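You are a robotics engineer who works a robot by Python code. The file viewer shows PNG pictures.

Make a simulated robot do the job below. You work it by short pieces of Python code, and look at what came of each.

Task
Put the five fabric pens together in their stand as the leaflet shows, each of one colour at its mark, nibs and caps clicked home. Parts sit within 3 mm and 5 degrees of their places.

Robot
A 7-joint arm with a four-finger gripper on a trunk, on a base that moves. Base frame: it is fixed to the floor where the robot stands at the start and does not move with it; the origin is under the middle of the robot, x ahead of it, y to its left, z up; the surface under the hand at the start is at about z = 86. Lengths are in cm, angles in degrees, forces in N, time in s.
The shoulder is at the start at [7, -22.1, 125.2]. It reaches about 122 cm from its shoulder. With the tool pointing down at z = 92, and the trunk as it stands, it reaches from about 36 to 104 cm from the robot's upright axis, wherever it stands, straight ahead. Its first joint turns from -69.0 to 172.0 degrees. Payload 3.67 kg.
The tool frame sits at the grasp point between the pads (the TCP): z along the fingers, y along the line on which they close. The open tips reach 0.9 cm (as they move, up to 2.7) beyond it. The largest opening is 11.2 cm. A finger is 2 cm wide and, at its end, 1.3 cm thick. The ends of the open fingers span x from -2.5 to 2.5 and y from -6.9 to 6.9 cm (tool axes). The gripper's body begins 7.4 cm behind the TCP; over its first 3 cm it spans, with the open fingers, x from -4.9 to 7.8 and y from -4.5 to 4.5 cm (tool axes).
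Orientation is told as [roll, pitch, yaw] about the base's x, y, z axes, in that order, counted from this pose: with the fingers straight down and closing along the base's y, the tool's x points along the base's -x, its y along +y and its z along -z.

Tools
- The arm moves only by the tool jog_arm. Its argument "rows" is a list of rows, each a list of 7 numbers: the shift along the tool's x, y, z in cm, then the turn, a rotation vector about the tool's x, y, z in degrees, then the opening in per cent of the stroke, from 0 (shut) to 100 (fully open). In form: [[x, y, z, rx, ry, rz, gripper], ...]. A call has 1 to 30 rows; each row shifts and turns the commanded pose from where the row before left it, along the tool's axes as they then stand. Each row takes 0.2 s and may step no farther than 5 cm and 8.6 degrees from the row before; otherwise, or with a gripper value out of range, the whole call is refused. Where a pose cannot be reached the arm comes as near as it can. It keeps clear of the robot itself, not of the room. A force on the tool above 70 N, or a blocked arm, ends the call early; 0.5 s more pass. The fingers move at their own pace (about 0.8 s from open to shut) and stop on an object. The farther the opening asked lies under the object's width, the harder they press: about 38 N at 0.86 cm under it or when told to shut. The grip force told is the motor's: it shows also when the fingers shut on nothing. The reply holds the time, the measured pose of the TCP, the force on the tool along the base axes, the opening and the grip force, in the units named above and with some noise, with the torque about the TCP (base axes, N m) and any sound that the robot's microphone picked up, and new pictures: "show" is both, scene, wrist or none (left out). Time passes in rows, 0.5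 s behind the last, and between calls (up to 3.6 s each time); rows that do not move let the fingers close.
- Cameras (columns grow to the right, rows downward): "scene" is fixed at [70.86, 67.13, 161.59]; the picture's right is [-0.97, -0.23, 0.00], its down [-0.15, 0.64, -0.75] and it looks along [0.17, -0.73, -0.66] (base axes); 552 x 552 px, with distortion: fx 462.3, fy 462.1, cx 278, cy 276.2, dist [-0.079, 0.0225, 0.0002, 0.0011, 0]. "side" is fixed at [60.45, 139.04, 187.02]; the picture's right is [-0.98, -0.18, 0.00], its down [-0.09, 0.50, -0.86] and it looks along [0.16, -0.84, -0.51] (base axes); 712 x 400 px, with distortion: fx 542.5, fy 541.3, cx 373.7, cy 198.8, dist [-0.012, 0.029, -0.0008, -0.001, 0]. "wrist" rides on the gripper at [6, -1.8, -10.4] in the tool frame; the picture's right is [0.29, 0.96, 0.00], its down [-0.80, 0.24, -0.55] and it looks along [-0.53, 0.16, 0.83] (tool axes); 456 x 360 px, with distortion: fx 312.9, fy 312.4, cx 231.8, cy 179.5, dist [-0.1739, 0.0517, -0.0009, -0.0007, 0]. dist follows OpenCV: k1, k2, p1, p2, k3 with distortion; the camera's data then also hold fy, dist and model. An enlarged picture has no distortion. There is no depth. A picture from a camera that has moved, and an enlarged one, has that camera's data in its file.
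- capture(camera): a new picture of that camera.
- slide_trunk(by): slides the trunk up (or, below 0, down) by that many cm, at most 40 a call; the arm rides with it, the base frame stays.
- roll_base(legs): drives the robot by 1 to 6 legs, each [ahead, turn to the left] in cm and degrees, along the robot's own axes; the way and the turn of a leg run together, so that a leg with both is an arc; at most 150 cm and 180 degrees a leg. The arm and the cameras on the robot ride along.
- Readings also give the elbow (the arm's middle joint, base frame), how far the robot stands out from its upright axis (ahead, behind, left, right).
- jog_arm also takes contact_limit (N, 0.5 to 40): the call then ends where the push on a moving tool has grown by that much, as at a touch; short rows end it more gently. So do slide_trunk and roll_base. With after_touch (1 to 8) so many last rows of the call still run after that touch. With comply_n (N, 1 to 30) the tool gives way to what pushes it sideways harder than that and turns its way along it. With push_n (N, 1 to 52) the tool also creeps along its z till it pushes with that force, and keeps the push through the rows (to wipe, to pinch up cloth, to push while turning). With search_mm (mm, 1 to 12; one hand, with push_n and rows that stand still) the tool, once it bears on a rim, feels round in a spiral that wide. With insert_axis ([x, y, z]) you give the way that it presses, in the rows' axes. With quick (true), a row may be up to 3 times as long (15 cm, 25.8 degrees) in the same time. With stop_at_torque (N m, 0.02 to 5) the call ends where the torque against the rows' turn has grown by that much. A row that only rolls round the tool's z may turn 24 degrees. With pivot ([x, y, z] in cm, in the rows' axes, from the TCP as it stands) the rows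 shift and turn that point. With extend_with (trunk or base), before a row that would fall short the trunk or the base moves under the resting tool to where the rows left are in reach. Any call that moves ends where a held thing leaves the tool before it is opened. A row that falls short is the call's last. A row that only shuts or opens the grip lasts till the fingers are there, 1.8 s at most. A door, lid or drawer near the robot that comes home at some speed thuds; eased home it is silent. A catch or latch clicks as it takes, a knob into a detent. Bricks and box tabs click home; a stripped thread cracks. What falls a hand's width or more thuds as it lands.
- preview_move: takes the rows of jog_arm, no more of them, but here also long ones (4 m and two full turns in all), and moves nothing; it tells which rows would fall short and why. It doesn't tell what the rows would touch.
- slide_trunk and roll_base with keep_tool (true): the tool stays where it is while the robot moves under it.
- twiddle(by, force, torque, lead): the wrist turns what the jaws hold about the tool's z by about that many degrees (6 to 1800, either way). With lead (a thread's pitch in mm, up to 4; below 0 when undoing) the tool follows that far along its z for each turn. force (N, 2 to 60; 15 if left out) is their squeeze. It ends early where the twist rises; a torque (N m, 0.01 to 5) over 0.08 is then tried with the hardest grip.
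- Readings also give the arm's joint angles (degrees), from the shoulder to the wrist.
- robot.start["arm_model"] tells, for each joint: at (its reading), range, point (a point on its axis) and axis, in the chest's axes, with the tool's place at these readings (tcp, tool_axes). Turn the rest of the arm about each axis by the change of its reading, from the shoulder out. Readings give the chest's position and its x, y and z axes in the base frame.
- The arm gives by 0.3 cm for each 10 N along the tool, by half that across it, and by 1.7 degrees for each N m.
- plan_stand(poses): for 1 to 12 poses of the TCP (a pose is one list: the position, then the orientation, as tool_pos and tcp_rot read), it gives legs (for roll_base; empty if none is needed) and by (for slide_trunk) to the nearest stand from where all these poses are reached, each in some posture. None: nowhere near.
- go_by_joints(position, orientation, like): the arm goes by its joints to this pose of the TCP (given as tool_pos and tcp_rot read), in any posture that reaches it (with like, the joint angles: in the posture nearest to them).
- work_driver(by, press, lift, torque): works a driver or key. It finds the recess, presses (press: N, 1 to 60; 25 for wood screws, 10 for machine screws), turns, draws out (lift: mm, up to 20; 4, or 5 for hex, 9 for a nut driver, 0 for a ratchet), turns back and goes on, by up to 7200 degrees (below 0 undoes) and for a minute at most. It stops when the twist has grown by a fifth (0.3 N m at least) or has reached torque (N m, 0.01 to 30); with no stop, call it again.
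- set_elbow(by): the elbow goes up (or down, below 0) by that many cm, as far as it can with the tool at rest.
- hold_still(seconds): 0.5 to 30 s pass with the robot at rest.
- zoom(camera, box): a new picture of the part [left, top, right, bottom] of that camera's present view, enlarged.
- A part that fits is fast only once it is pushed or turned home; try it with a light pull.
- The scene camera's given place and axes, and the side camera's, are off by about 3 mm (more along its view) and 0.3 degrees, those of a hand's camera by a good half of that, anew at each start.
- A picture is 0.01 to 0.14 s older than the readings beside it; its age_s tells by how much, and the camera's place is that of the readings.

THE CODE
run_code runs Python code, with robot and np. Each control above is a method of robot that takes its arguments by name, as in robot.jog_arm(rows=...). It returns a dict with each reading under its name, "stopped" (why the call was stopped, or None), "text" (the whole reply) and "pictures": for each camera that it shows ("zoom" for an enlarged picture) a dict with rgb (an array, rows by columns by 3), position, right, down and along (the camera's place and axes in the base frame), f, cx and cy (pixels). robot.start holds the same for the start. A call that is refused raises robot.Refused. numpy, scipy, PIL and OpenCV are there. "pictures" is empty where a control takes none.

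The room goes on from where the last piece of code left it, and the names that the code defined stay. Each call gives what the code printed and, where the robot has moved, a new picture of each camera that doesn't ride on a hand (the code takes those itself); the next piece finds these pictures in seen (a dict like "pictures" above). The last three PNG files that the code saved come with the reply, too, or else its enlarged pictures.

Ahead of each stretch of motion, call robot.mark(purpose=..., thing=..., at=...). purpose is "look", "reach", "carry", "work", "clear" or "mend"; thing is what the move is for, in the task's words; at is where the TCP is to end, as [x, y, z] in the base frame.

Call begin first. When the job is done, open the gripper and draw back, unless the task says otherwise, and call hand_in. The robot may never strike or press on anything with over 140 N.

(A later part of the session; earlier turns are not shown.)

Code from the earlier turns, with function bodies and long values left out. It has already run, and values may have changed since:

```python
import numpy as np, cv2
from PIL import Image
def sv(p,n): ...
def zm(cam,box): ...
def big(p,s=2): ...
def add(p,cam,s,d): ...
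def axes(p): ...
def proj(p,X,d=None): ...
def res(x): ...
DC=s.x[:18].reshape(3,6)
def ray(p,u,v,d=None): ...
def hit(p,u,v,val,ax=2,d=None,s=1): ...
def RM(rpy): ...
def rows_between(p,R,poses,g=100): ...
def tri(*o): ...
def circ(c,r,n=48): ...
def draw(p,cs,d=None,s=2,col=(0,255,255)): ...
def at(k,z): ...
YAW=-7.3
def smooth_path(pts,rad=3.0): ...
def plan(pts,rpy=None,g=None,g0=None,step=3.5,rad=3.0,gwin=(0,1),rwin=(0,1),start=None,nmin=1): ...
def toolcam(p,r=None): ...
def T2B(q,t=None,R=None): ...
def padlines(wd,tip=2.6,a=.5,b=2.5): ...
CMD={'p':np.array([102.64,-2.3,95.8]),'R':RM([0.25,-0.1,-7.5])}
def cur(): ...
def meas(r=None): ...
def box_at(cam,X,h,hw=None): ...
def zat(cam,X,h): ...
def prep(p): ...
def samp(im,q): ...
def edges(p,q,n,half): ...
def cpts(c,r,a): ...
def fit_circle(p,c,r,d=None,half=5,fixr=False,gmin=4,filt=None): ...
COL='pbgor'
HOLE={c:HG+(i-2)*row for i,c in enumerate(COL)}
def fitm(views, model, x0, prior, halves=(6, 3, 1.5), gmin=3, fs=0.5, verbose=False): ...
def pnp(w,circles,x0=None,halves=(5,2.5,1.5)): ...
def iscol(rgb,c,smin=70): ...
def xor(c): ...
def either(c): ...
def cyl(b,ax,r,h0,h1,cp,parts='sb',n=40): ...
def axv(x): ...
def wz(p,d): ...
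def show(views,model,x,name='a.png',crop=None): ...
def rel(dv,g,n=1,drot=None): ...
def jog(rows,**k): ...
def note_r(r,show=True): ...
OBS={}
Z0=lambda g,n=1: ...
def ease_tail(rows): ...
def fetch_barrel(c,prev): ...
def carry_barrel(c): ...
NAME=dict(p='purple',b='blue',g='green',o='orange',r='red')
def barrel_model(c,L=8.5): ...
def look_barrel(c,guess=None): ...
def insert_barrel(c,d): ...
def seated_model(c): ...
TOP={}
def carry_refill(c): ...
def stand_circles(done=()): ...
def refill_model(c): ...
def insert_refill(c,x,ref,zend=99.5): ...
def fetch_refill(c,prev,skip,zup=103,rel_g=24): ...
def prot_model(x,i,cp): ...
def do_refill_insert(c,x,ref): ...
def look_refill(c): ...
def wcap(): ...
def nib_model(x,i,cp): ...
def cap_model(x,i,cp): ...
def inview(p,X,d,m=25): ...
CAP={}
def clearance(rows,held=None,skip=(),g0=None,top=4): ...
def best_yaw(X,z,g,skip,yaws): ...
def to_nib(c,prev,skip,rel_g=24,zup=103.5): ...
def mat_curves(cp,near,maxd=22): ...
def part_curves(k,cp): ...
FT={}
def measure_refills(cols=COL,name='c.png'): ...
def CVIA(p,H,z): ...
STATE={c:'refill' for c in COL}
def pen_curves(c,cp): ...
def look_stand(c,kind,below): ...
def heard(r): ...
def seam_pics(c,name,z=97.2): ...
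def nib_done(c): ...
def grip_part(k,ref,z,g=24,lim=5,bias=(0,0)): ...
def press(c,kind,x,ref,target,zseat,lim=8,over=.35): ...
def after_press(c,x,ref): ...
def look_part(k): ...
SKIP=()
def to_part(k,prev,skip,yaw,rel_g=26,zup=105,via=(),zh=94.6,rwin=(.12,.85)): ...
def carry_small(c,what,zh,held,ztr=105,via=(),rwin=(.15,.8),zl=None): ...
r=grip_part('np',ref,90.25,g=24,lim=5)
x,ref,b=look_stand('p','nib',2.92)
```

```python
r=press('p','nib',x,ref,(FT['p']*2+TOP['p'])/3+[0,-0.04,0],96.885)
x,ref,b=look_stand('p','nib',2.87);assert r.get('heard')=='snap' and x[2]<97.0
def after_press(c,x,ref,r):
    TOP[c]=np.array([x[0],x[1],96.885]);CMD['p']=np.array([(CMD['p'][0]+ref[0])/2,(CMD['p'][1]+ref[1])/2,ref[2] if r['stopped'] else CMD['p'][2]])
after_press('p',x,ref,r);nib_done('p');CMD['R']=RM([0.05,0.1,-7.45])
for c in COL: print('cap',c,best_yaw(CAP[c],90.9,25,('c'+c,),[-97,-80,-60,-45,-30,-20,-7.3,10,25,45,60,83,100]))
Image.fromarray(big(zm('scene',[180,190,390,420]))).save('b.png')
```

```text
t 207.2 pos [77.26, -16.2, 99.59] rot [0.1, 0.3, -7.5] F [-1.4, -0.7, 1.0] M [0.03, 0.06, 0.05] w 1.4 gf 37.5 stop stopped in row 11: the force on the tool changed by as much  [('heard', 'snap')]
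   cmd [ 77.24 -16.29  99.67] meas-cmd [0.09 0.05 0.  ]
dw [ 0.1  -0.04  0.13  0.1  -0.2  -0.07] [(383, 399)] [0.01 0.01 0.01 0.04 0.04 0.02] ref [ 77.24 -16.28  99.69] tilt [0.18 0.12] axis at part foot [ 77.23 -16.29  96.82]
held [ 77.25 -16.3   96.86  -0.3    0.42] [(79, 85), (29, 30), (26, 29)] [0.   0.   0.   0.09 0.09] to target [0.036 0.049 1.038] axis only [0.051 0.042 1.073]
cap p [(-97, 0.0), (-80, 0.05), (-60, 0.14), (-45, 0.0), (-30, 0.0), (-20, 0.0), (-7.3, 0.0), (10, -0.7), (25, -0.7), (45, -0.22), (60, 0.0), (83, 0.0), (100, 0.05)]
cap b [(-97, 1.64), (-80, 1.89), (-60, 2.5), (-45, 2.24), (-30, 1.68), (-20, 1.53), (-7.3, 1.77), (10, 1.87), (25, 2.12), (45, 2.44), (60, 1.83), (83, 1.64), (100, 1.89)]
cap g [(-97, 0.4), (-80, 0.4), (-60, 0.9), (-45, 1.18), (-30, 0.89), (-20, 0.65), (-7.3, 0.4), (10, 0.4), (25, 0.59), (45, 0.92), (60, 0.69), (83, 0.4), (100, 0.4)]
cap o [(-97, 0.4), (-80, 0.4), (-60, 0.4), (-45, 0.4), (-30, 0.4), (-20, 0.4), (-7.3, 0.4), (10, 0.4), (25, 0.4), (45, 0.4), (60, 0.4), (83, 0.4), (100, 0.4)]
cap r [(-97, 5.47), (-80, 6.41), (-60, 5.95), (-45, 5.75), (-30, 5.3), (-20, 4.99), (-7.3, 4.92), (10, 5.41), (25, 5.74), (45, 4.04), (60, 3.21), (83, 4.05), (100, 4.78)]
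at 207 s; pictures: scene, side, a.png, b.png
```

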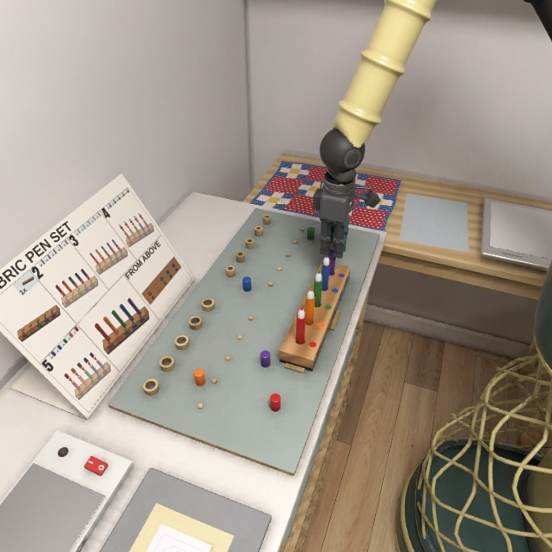

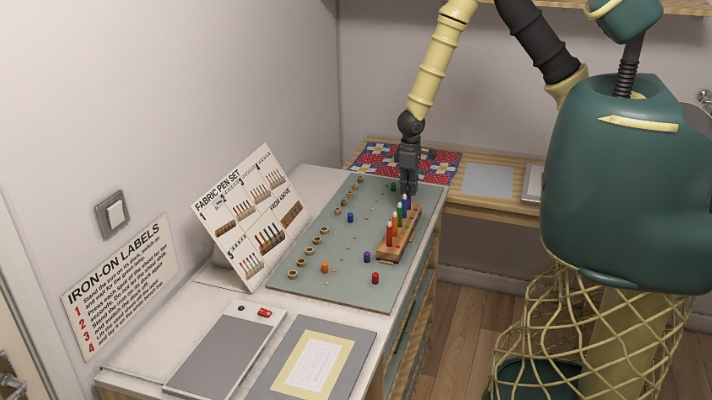

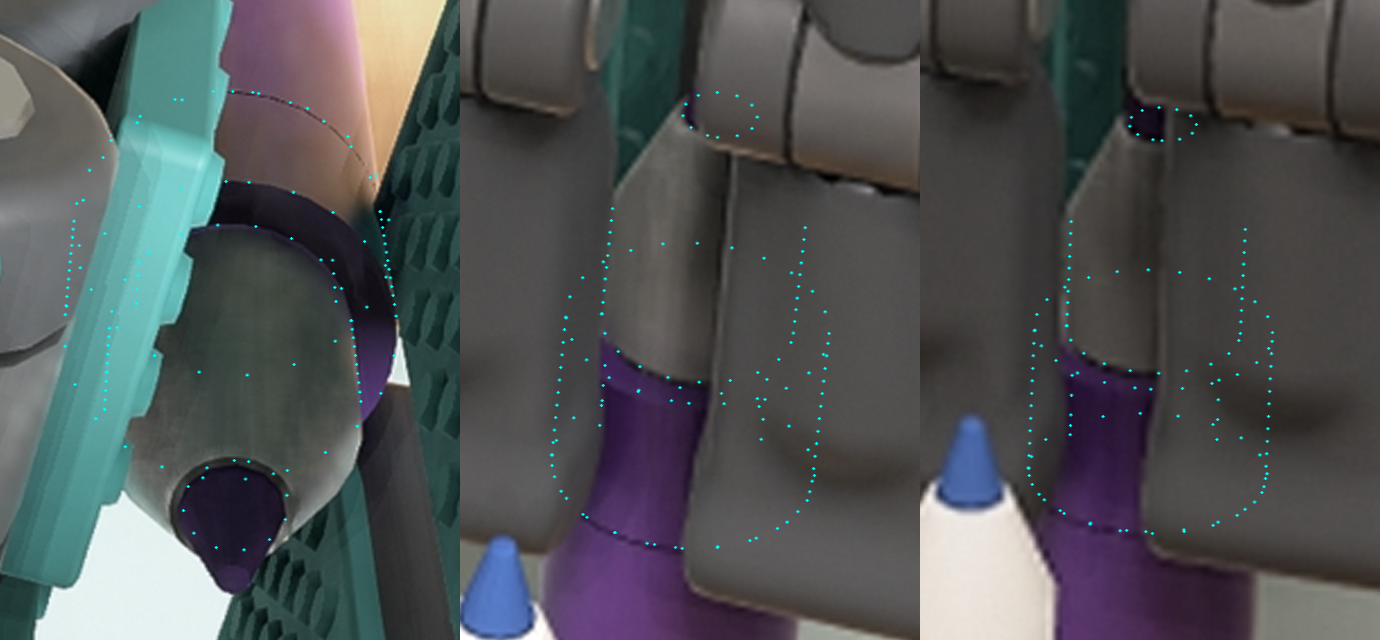

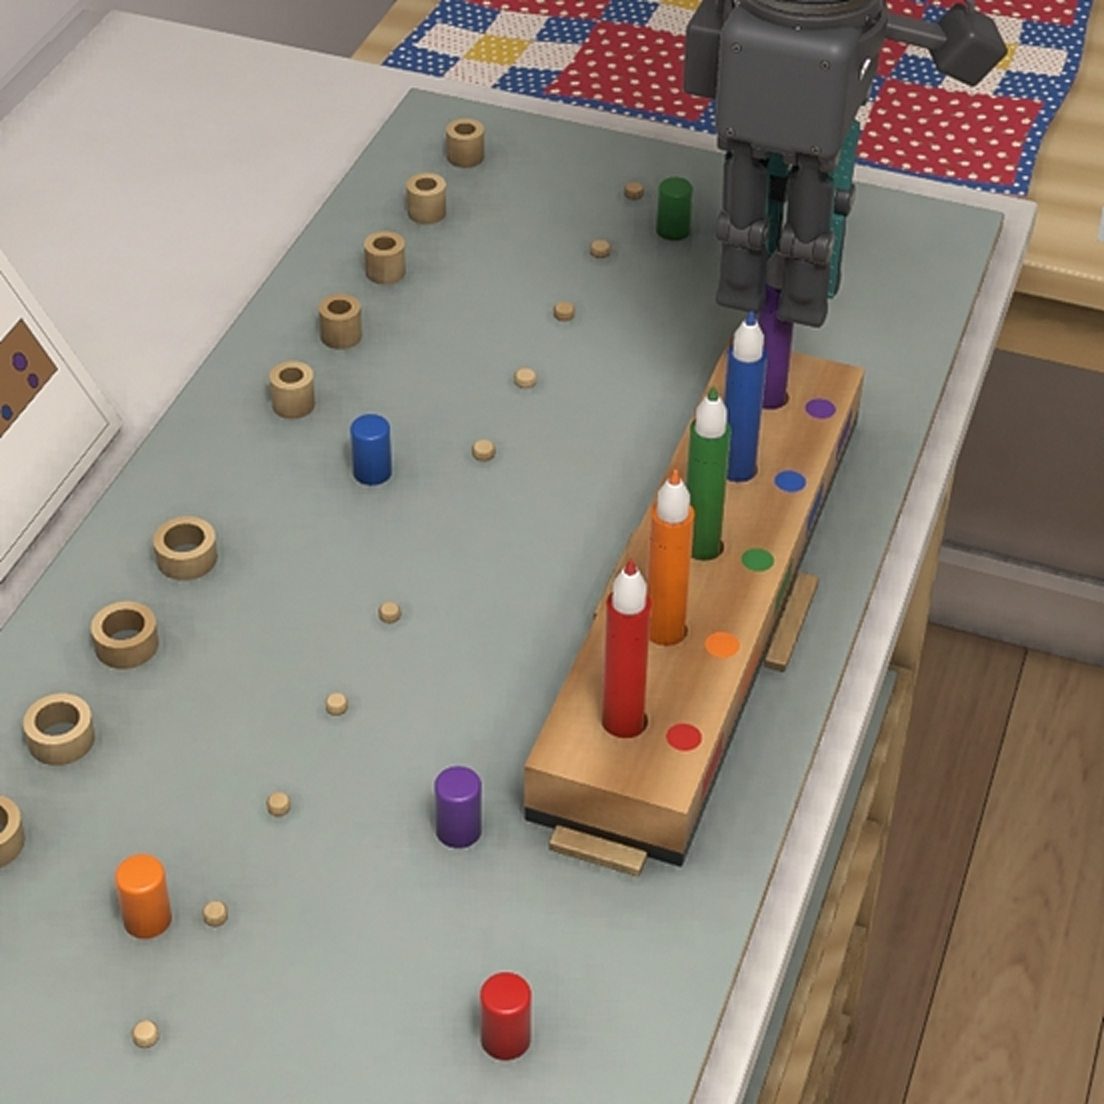

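```python
to_part('cg','purple nib',('fp','bp','np'),YAW,zup=104.5,zh=94.3)
ref=look_part('cg')
def nibpen_model(c):
    base=HOLE[c]-[0,0,1.3]
    def m(x,i,cp):
        t=x[:3];ax=np.array([x[3],x[4],1.]);ax/=np.linalg.norm(ax)
        return [(q,None) for q in cyl(t,ax,.895,-4.5,1.25,cp,'st',30)+cyl(t,ax,.65,1.25,2.15,cp,'sb',20)+cyl(t,ax,.25,3.02,3.1,cp,'b',10)]
    return m
def measure_nibs(cols,name='c.png'):
    G1=zat('scene',[78.6,-5.1,97],48);G2=zat('side',[78.6,-5.1,97],32);v=[(G1,DC[0]),(G2,DC[1])];cs=[]
    for c in cols:
        m=nibpen_model(c)
        x,cnt,sd=fitm(v,m,[*TOP[c][:2],96.885,0,0],[.12,.12,.01,.008,.008],halves=(5,3,1.5))
        TOP[c]=x[:3];FT[c]=x[:3]+2.2*np.array([x[3],x[4],1]);print(c,x.round(3),(FT[c]-HOLE[c]).round(2),cnt)
        cs+=[q[0] for q in m(x,0,G1['position'])]
    Image.fromarray(draw(G1,cs,DC[0])).save(name)
measure_nibs(COL)
```

```text
clear [('cg', 1.18), ('nb', 1.35), ('bb', 2.03), ('fb', 2.39)]
t 207.7 pos [77.28, -16.23, 99.56] rot [0.1, 0.3, -7.5] F [0.4, 0.1, 0.8] M [-0.02, 0.01, 0.04] w 2.86 gf 0.1 stop  [('mean force', [-0.34, 0.0, 0.21])]
   cmd [ 77.24 -16.28  99.69] meas-cmd [ 0.11  0.01 -0.05]
t 211.0 pos [84.86, -33.57, 94.24] rot [0.1, -0.1, -7.5] F [0.1, 0.6, -0.1] M [-0.01, -0.01, 0.01] w 3.87 gf 0.0 stop  [('mean force', [0.19, 0.29, -1.0])]
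   cmd [ 84.94 -33.66  94.3 ] meas-cmd [-0.01  0.05  0.02]
dw [ 0.03 -0.13 -0.04  0.27 -0.17 -0.39] [(66, 79)] [0.03 0.03 0.04 0.07 0.1  0.06] part shift [-0.08  0.11] [(59, 64)] ref [ 84.86 -33.61  94.26] tilt [-0.01 -0.07] off [-0.01  0.06]
p [ 77.244 -16.2    96.89   -0.001  -0.007] [0.05 0.03 8.13] [(114, 118), (113, 114)]
b [ 77.891 -10.532  96.886  -0.001  -0.002] [-0.02  0.14  8.13] [(104, 106), (101, 101)]
g [78.681 -5.038 96.886 -0.     0.001] [0.06 0.06 8.13] [(103, 105), (102, 103)]
o [79.351  0.587 96.887 -0.002  0.001] [0.01 0.12 8.13] [(92, 96), (94, 96)]
r [80.115  6.152 96.888  0.005 -0.004] [0.07 0.1  8.13] [(85, 89), (96, 100)]
at 211 s; pictures: scene, side, b.png, c.png
```

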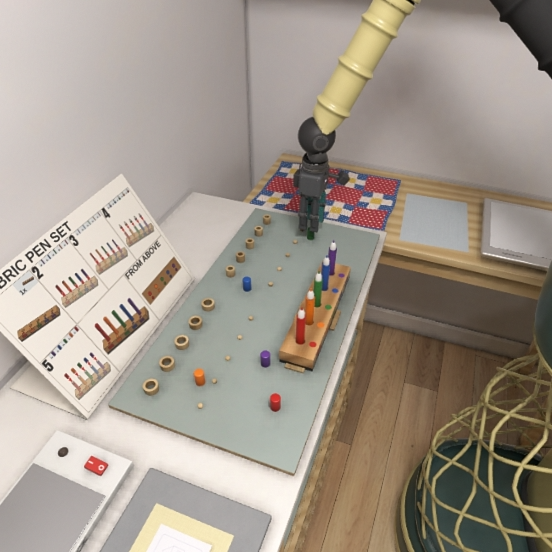

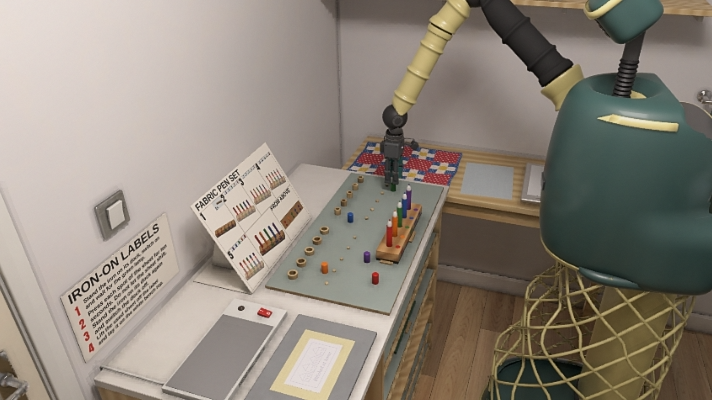

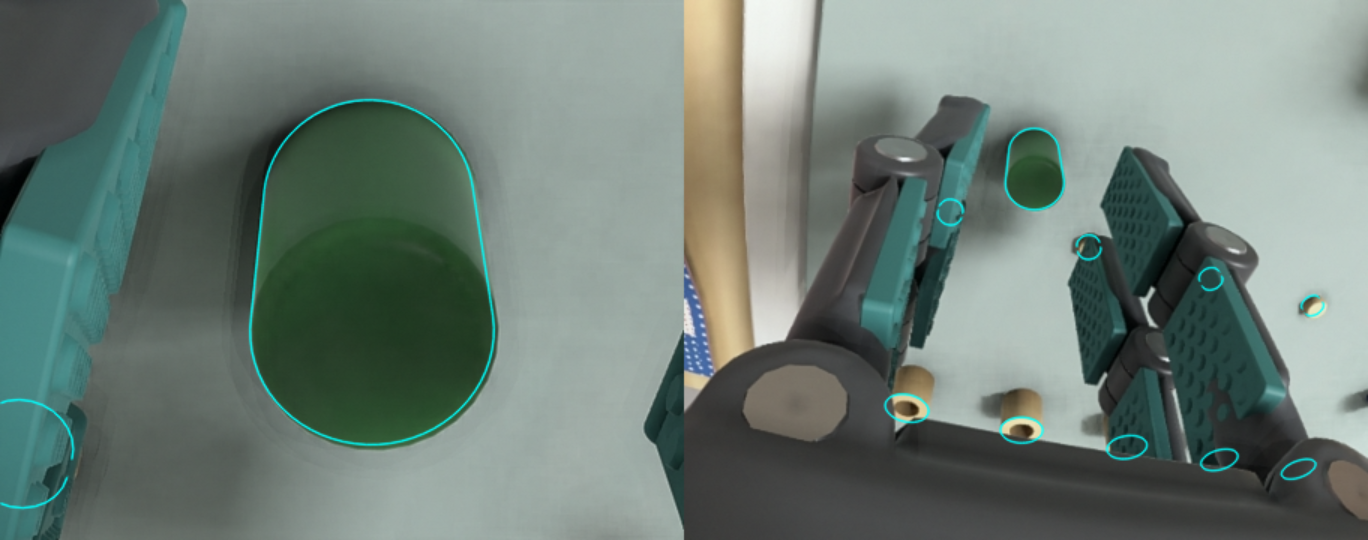

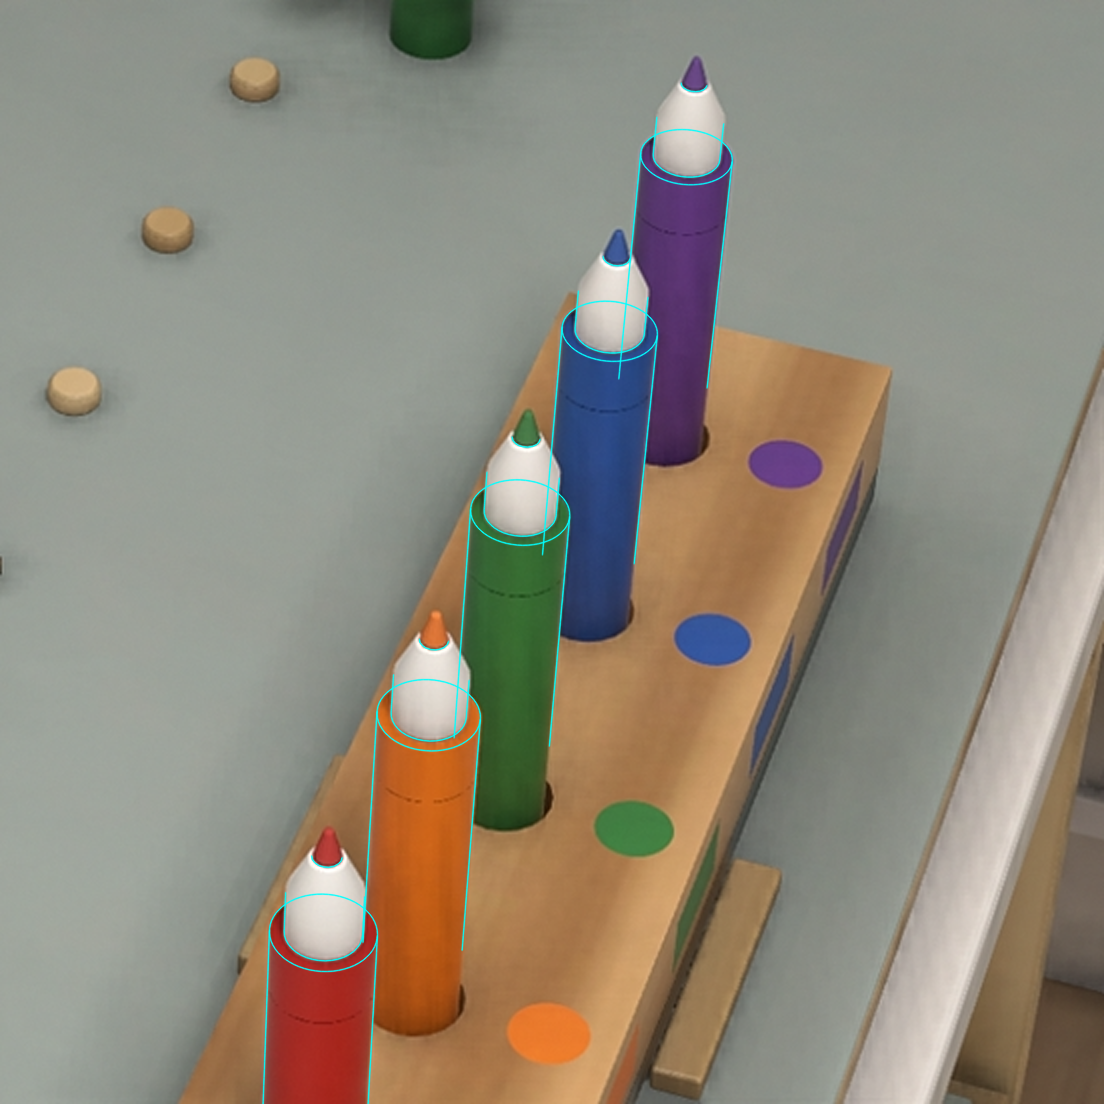

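```python
for c in COL: TOP[c]=TOP[c]-[0,.08,0];FT[c]=FT[c]-[0,.08,0]
r=grip_part('cg',ref,90.95,g=26,lim=5);assert 1.3<r['grip_width']<1.8
carry_small('g','cap',104.7,(0,.97,3.6),ztr=106.3,zl=104,via=[[84,-9,106.3]])
x,ref,b=look_stand('g','cap',3.6)
```

```text
clear [('p1', 0.45), ('p2', 0.51), ('p3', 5.46), ('stand', 8.6)]
t 212.9 pos [84.93, -33.56, 90.84] rot [0.2, -0.1, -7.5] F [-0.1, 0.6, 0.1] M [-0.02, -0.01, 0.03] w 2.85 gf 0.1 stop  []
   cmd [ 84.86 -33.55  90.95] meas-cmd [ 0.14 -0.05 -0.03]
t 213.4 pos [84.85, -33.59, 90.86] rot [0.2, -0.1, -7.5] F [0.1, 0.3, 0.4] M [0.0, -0.01, 0.0] w 1.53 gf 37.7 stop  [('mean force', [0.41, 0.11, 0.32])]
   cmd [ 84.86 -33.55  90.95] meas-cmd [ 0.06 -0.08 -0.01]
   clear [('p1', 0.71), ('p2', 1.11), ('nb', 2.55), ('no', 2.74)]
t 217.7 pos [78.65, -5.0, 104.63] rot [0.2, -0.1, -7.5] F [0.4, 0.2, -0.5] M [0.0, 0.02, 0.04] w 1.53 gf 37.8 stop  [('mean force', [-0.19, 0.34, -0.29])]
   cmd [ 78.68  -5.12 104.7 ] meas-cmd [0.04 0.08 0.01]
dw [ 0.    0.02  0.07  0.11 -0.12 -0.09] [(713, 731)] [0.01 0.01 0.01 0.03 0.03 0.01] ref [ 78.72  -5.12 104.8 ] tilt [-0.01  0.01] axis at part foot [ 78.72  -5.12 101.2 ]
held [ 78.74  -5.12 101.21   0.43   0.29] [(49, 54), (18, 21), (10, 10)] [0.   0.   0.   0.09 0.07] to target [-0.057  0.001 -2.122] axis only [-0.04   0.    -2.113]
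at 218 s; pictures: scene, side, a.png
```

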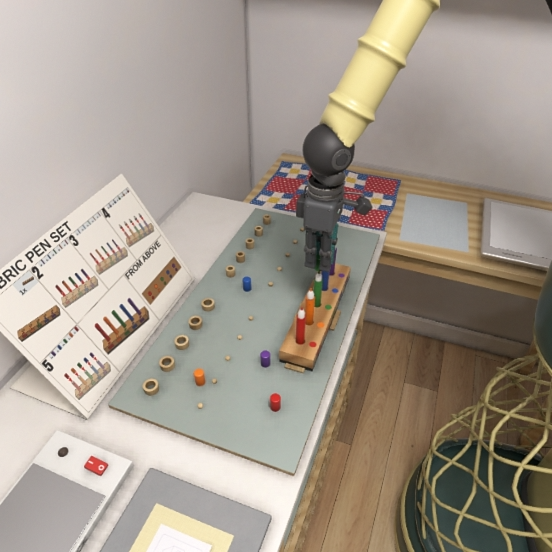

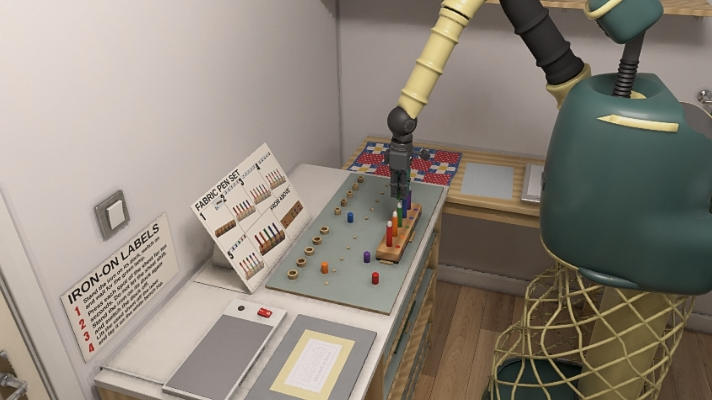

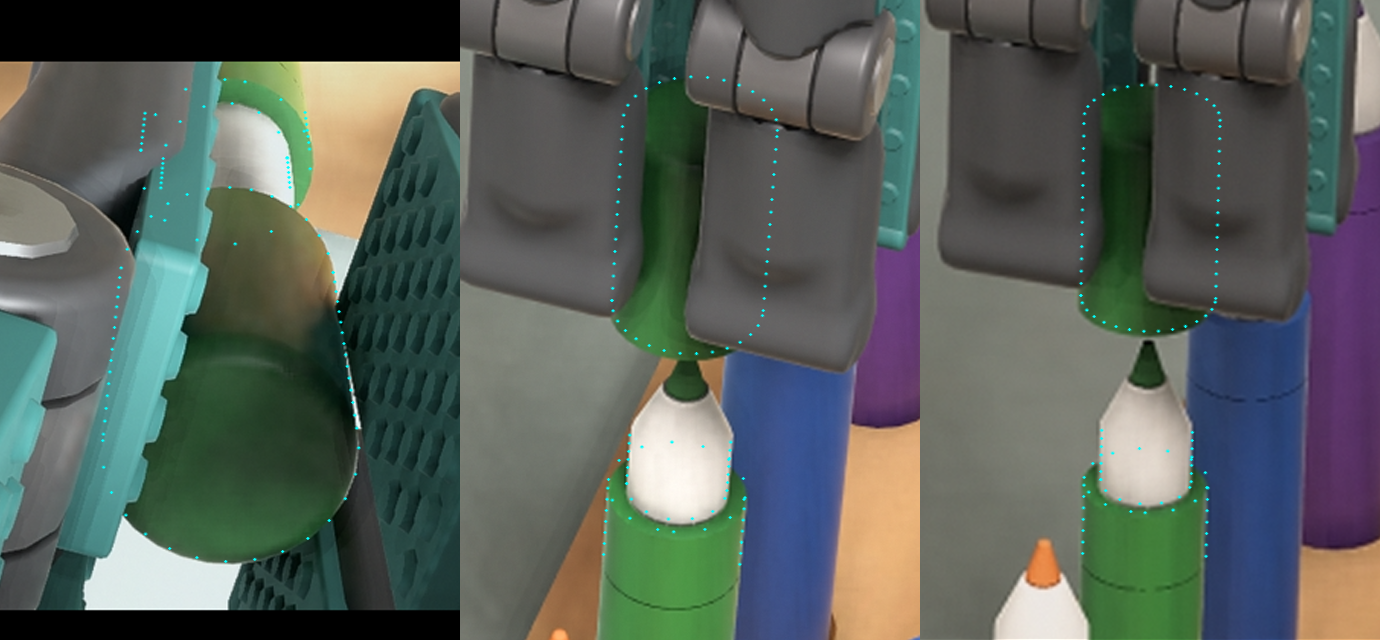

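```python
r=press('g','cap',x,ref,FT['g']+[0,0.02,0],98.09,lim=9,over=.5)
x,ref,b=look_stand('g','cap',3.6)
```

```text
t 221.4 pos [78.7, -5.05, 101.68] rot [0.2, 0.2, -7.4] F [-0.8, -0.3, -0.2] M [-0.01, 0.06, 0.02] w 1.53 gf 38.2 stop stopped in row 16: the force on the tool changed by as much  [('heard', 'snap')]
   cmd [ 78.66  -5.09 101.76] meas-cmd [0.11 0.   0.  ]
dw [-0.1   0.02  0.03  0.08 -0.25 -0.13] [(643, 667)] [0.01 0.01 0.01 0.03 0.02 0.01] ref [ 78.66  -5.1  101.76] tilt [0.08 0.01] axis at part foot [78.65 -5.1  98.16]
held [78.67 -5.11 98.17  1.09  0.42] [(46, 50), (18, 18), (13, 15)] [0.   0.   0.   0.1  0.09] to target [ 0.014 -0.009  0.913] axis only [ 0.028 -0.012  0.923]
at 221 s; pictures: scene, side, a.png
```

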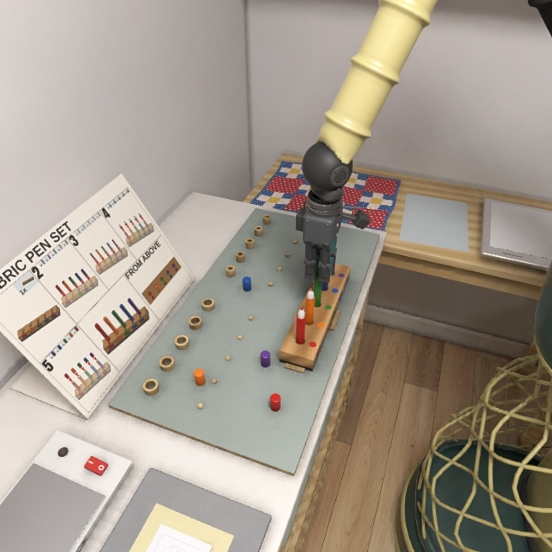

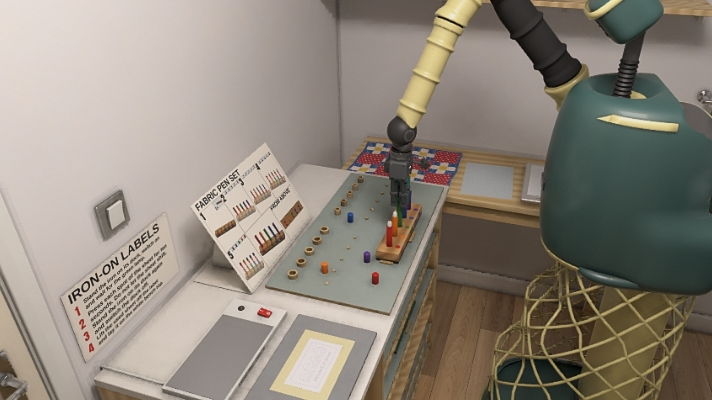

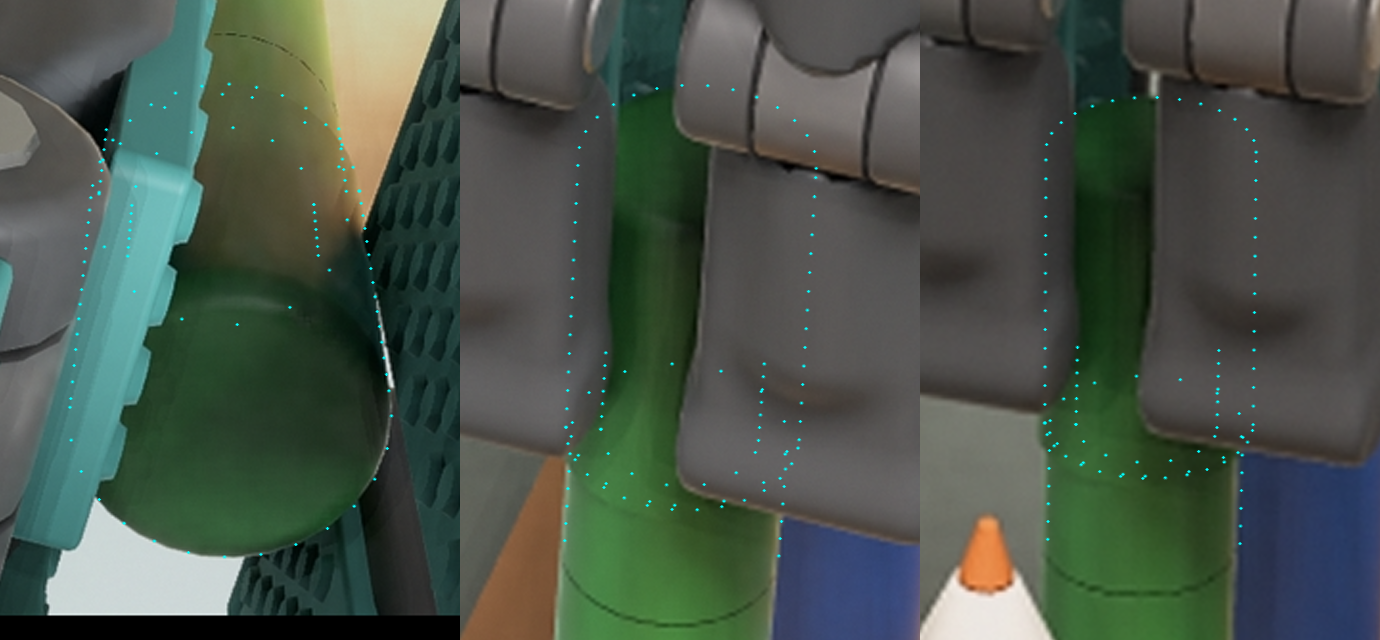

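```python
def pull(c,name='c.png'):
    z0=meas()[0][2]
    r=jog(rel([0,0,0.6],0,2)+Z0(0,1));seam_pics(c,name,z=98.2)
CMD['p']=ref.copy();pull('g','a.png')
```

```text
t 222.0 pos [78.63, -5.14, 102.24] rot [0.3, 0.1, -7.4] F [-0.6, -0.6, 0.1] M [0.03, 0.08, 0.01] w 1.53 gf 38.0 stop  []
   cmd [ 78.66  -5.1  102.36] meas-cmd [ 0.04 -0.08 -0.04]
at 222 s; pictures: scene, side, a.png
```

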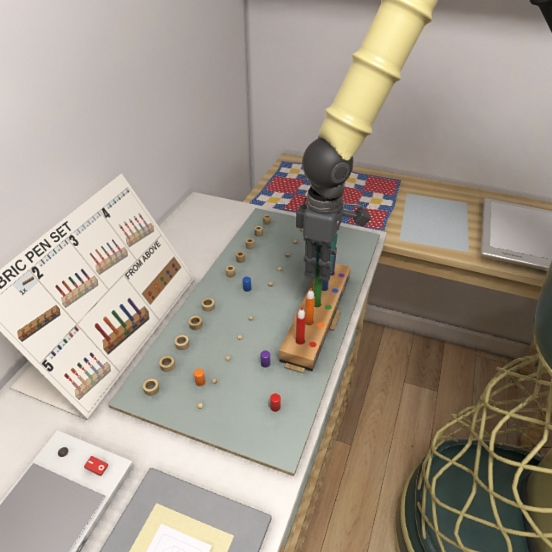

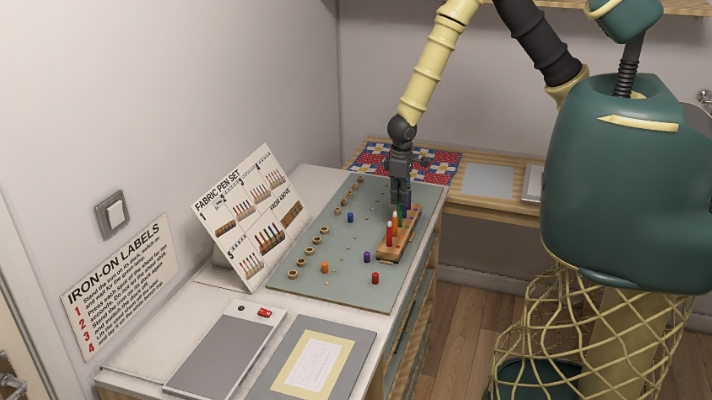

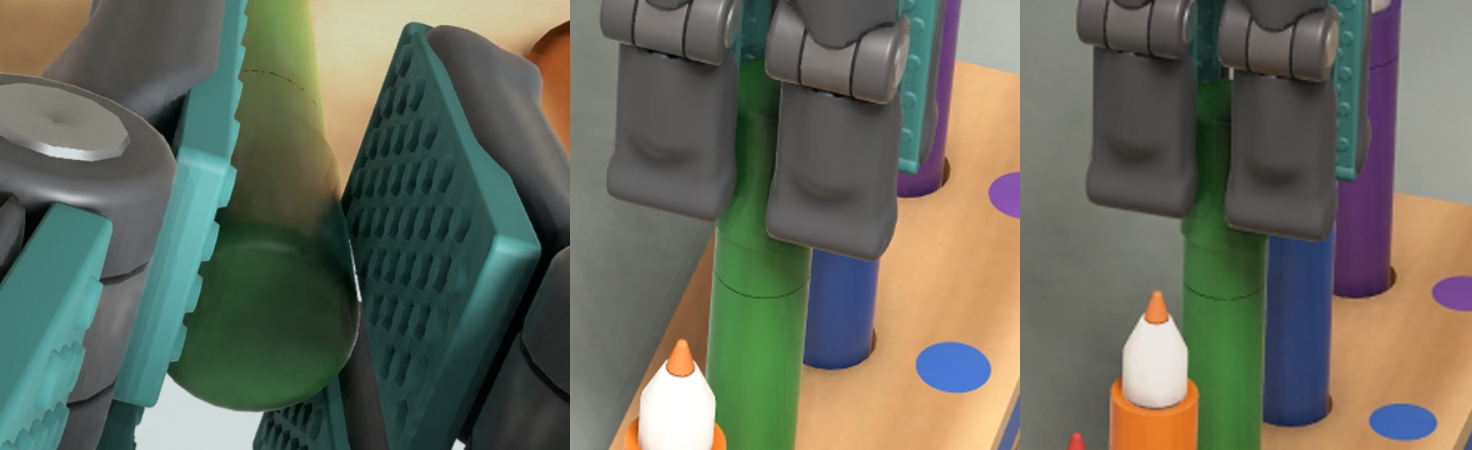

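```python
def cap_done(c):
    jog(rel([0,0,-0.6],0,2));STATE[c]='cap';OBS['c'+c]=(TOP[c][:2],.97,101.2)
cap_done('g');CMD['R']=RM([0.15,0.05,-7.4])
to_part('cb','green cap',('fg','bg','ng','cg'),YAW,zup=105.3,zh=94.3)
ref=look_part('cb')
```

```text
t 222.7 pos [78.6, -5.09, 101.65] rot [0.3, 0.1, -7.4] F [-0.7, 0.6, -1.0] M [0.01, 0.09, 0.0] w 1.53 gf 38.1 stop  []
   cmd [ 78.66  -5.1  101.76] meas-cmd [ 0.01 -0.03 -0.03]
   clear [('cb', 1.18), ('nb', 1.72), ('no', 1.98), ('Hfb', 2.25)]
t 223.3 pos [78.62, -5.11, 101.63] rot [0.3, 0.2, -7.4] F [0.4, -0.2, -0.6] M [-0.01, -0.03, -0.02] w 2.89 gf 0.1 stop  [('mean force', [-0.23, -0.06, -0.17])]
   cmd [ 78.66  -5.1  101.76] meas-cmd [ 0.03 -0.05 -0.05]
t 226.5 pos [96.02, -10.15, 94.25] rot [-0.2, 0.1, -7.5] F [-0.2, -0.6, -0.8] M [0.05, -0.02, 0.01] w 3.77 gf 0.0 stop  [('mean force', [0.44, 0.0, 0.06])]
   cmd [ 95.91 -10.11  94.3 ] meas-cmd [ 0.18 -0.08  0.03]
dw [ 0.01 -0.07  0.19  0.32 -0.29 -0.09] [(110, 113)] [0.03 0.02 0.02 0.05 0.09 0.03] part shift [-0.05  0.02] [(67, 75)] ref [ 95.87 -10.14  94.22] tilt [-0.1  0.1] off [-0.    0.04]
at 226 s; pictures: scene, side, b.png
```

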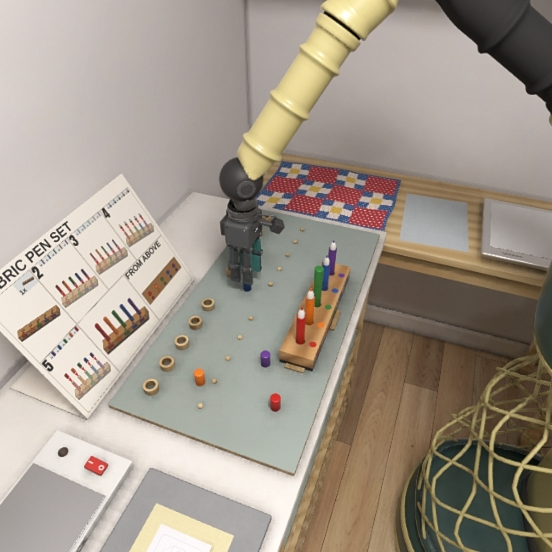

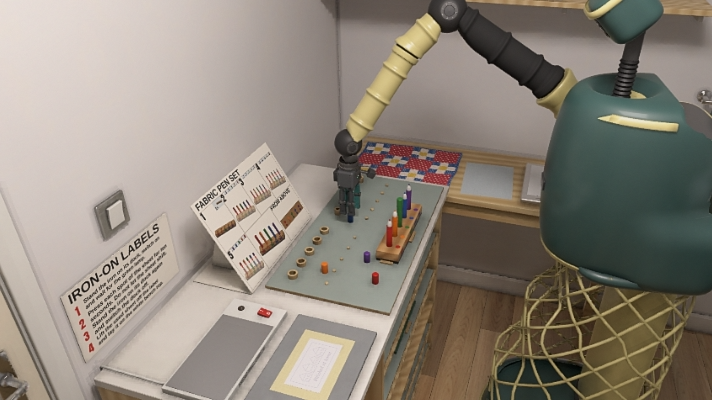

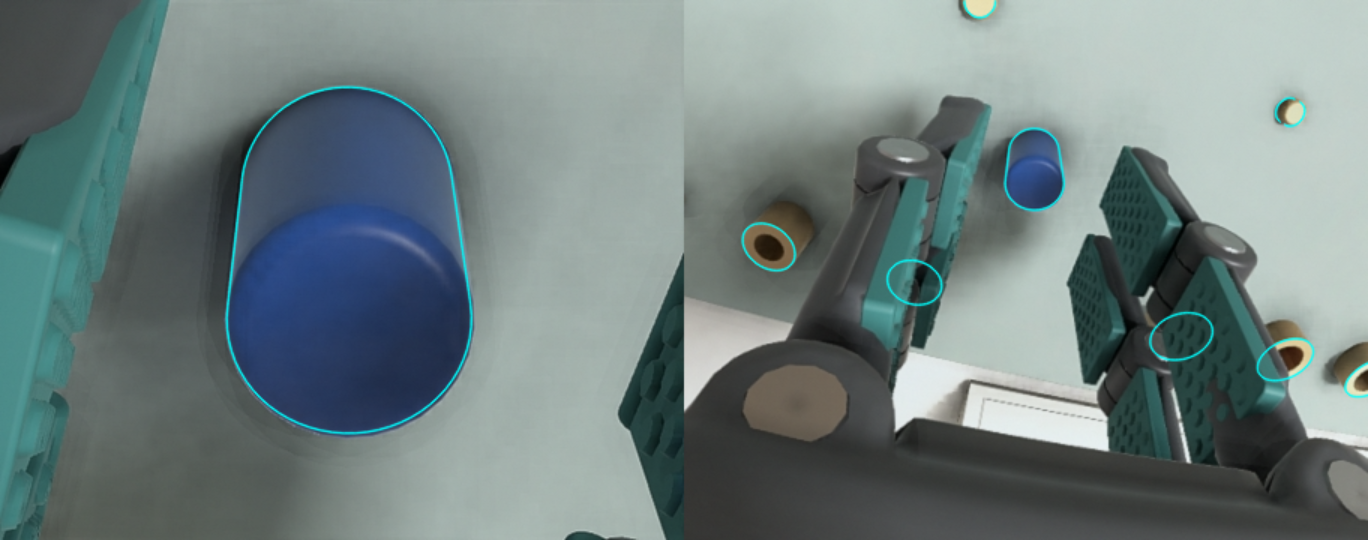

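```python
r=grip_part('cb',ref,90.95,g=26,lim=5);assert 1.3<r['grip_width']<1.8
carry_small('b','cap',104.7,(0,.97,3.6),ztr=106.5,zl=104)
x,ref,b=look_stand('b','cap',3.6)
def cap_on(c,x,ref):
    assert np.linalg.norm(FT[c][:2]-x[:2])<.4
    r=press(c,'cap',x,ref,FT[c],98.09,lim=9,over=.5)
    import shutil;shutil.copy('a.png','b.png')
    x,ref,b=look_stand(c,'cap',3.6);assert r.get('heard')=='snap' and x[2]<98.3
    CMD['p']=np.array([*(CMD['p'][:2]+ref[:2])/2,ref[2] if r['stopped'] else CMD['p'][2]])
    pull(c,'a.png')
cap_on('b',x,ref)
```

```text
clear [('p5', 1.71), ('Hfb', 2.24), ('Hbg', 4.79), ('p6', 5.16)]
t 228.3 pos [95.85, -10.18, 90.8] rot [-0.1, 0.2, -7.5] F [0.6, 0.3, 0.1] M [0.0, 0.0, 0.02] w 2.9 gf 0.1 stop  []
   cmd [ 95.87 -10.1   90.95] meas-cmd [ 0.05 -0.12 -0.07]
t 229.1 pos [95.87, -10.2, 90.78] rot [-0.1, 0.2, -7.5] F [0.4, -0.2, 0.2] M [0.04, 0.0, -0.02] w 1.68 gf 38.0 stop  [('mean force', [-0.29, -0.13, 0.06])]
   cmd [ 95.87 -10.1   90.95] meas-cmd [ 0.07 -0.14 -0.09]
   clear [('p5', 1.99), ('cg', 2.16), ('Hfb', 2.48), ('ng', 2.56)]
t 232.2 pos [77.89, -10.41, 104.68] rot [-0.1, 0.2, -7.5] F [1.0, -0.3, 0.7] M [0.02, 0.0, 0.04] w 1.68 gf 37.3 stop  [('mean force', [-0.01, 0.33, -0.36])]
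   cmd [ 77.89 -10.62 104.7 ] meas-cmd [0.07 0.17 0.06]
dw [ 0.1  -0.11  0.13  0.16 -0.18  0.03] [(605, 620)] [0.01 0.01 0.01 0.03 0.03 0.01] ref [ 77.89 -10.55 104.85] tilt [0.17 0.27] axis at part foot [ 77.88 -10.57 101.25]
held [ 77.92 -10.57 101.23  -0.3    0.15] [(49, 52), (19, 22), (27, 27)] [0.   0.   0.   0.1  0.07] to target [-0.033 -0.044 -2.145] axis only [ 0.008 -0.049 -2.165]
t 236.0 pos [77.87, -10.63, 101.62] rot [0.0, 0.3, -7.3] F [-0.8, 0.2, 0.2] M [0.0, 0.07, 0.01] w 1.59 gf 37.8 stop stopped in row 16: the force on the tool changed by as much  [('heard', 'snap')]
   cmd [ 77.86 -10.59 101.7 ] meas-cmd [ 0.08 -0.08  0.  ]
dw [ 0.06  0.09 -0.01  0.05 -0.06 -0.04] [(536, 546)] [0.01 0.01 0.01 0.03 0.03 0.02] ref [ 78.01 -10.64 101.73] tilt [0.26 0.34] axis at part foot [ 77.99 -10.66  98.13]
held [ 78.04 -10.66  98.1   -0.66  -0.01] [(37, 40), (23, 23), (6, 6)] [0.   0.   0.   0.11 0.09] to target [-0.149  0.04   0.986] axis only [-0.101  0.042  0.958]
t 236.6 pos [77.82, -10.48, 102.26] rot [0.0, 0.1, -7.4] F [0.6, 0.2, -0.2] M [-0.03, 0.01, 0.04] w 1.59 gf 37.3 stop  []
   cmd [ 77.93 -10.62 102.33] meas-cmd [-0.04  0.1   0.01]
at 237 s; pictures: scene, side, b.png, a.png
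```

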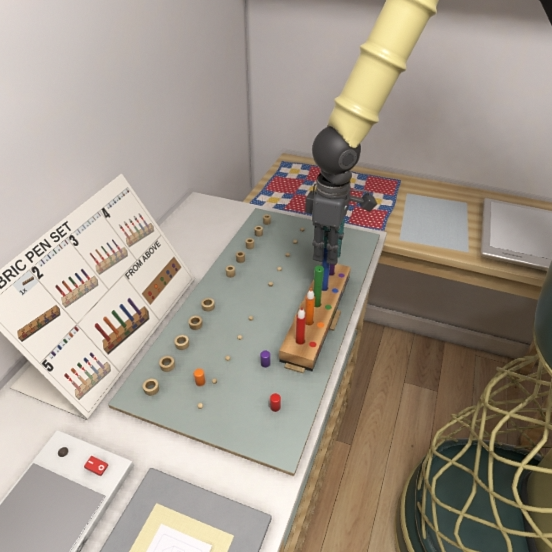

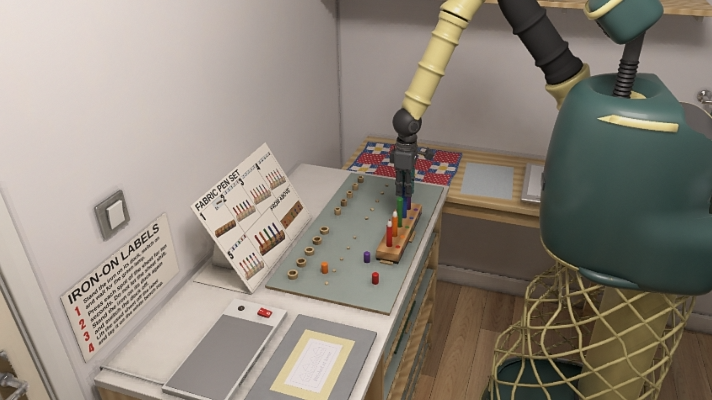

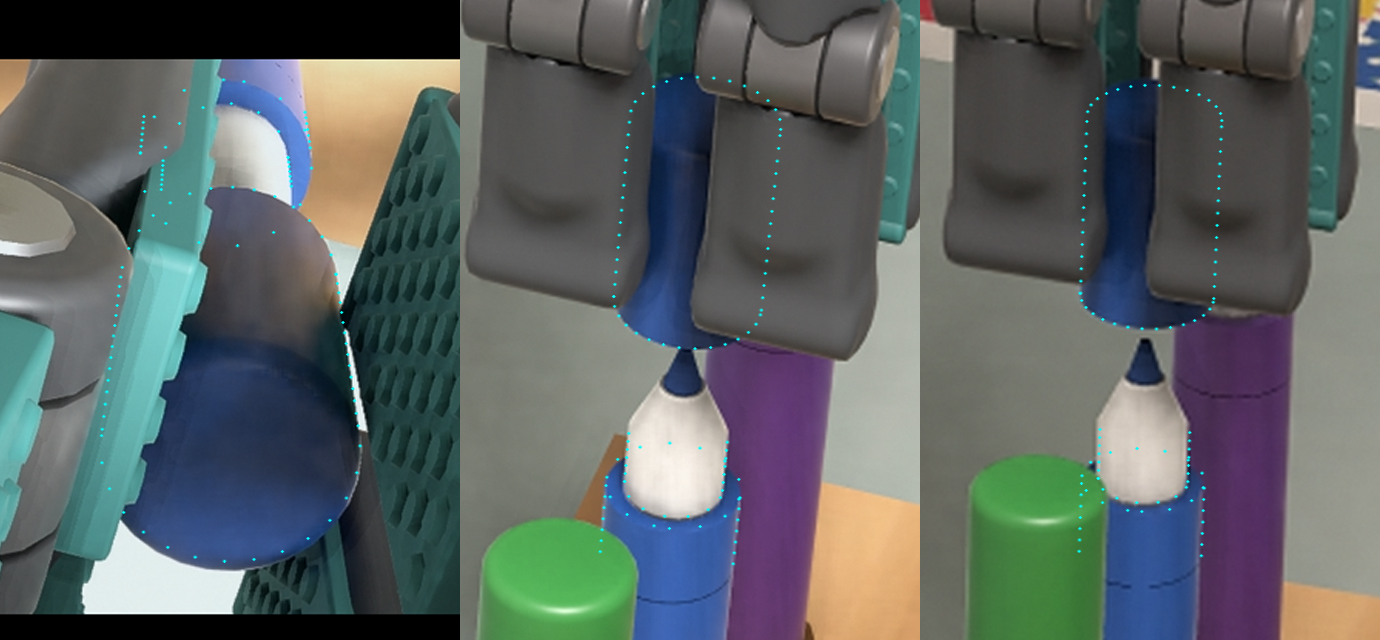

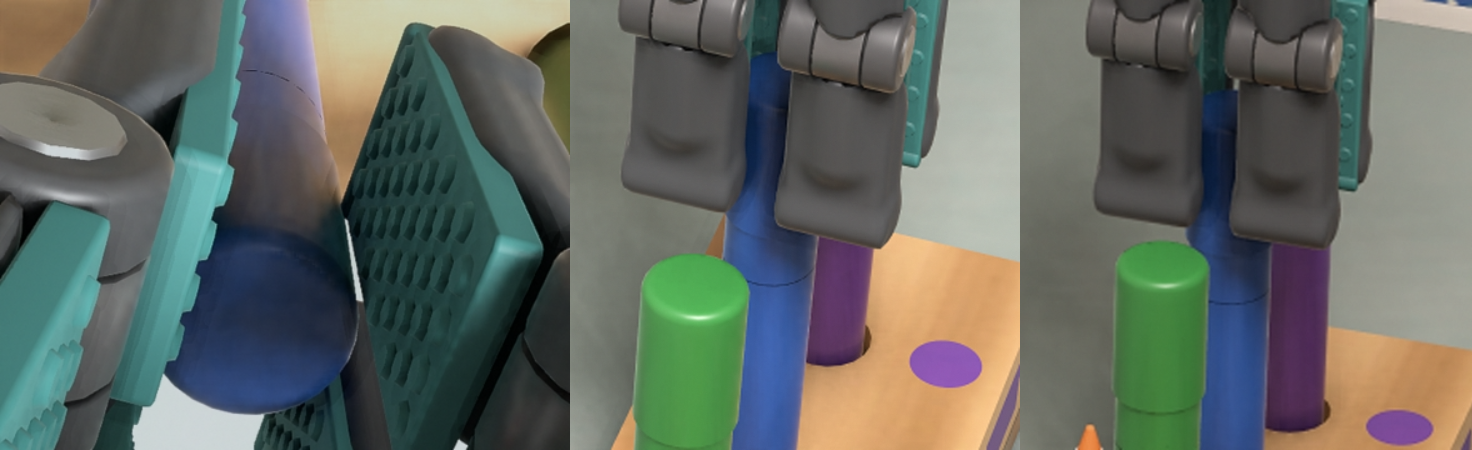

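```python
cap_done('b');CMD['R']=RM([0.0,0.15,-7.4])
for g in (19.5,21): print(g,best_yaw(CAP['p'],90.95,g,('cp',),list(range(-100,-20,5))))
B=CAP['p'];p,_=cur()
for yaw in (-55,-65,-75):
    rows=ease_tail(plan([[p[0],p[1],105.5],[B[0]+1,B[1]-8,105.5],[B[0],B[1],104],[B[0],B[1],94.5]],rpy=[0,0,yaw],g=34,g0=26,rad=[2,4,4],rwin=(.12,.7),gwin=(.25,.7)))
    clearance(rows,skip=('fb','bb','nb','cb'),g0=26);print(yaw,len(rows),robot.preview_move(rows=rows)['text'])
```

```text
t 237.3 pos [78.04, -10.56, 101.54] rot [0.0, 0.2, -7.4] F [0.4, 0.0, -0.7] M [-0.03, 0.0, -0.02] w 1.59 gf 37.8 stop  []
   cmd [ 77.93 -10.62 101.73] meas-cmd [ 0.18  0.02 -0.11]
19.5 [(-100, 0.0), (-95, 0.11), (-90, 0.22), (-85, 0.3), (-80, 0.36), (-75, 0.43), (-70, 0.58), (-65, 0.55), (-60, 0.41), (-55, 0.35), (-50, 0.28), (-45, 0.2), (-40, 0.09), (-35, 0.0), (-30, 0.0), (-25, 0.0)]
21 [(-100, 0.0), (-95, 0.03), (-90, 0.13), (-85, 0.21), (-80, 0.28), (-75, 0.35), (-70, 0.52), (-65, 0.49), (-60, 0.33), (-55, 0.27), (-50, 0.2), (-45, 0.11), (-40, 0.01), (-35, 0.0), (-30, 0.0), (-25, 0.0)]
   clear [('stand', 0.83), ('cg', 1.04), ('cp', 1.38), ('ng', 1.41)]
-55 16 every row is in reach
   clear [('stand', 0.83), ('cg', 1.27), ('cp', 1.38), ('ng', 1.48)]
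-65 19 every row is in reach
   clear [('stand', 0.83), ('cg', 1.14), ('cp', 1.38), ('ng', 1.49)]
-75 22 every row is in reach
at 237 s; pictures: scene, side
```

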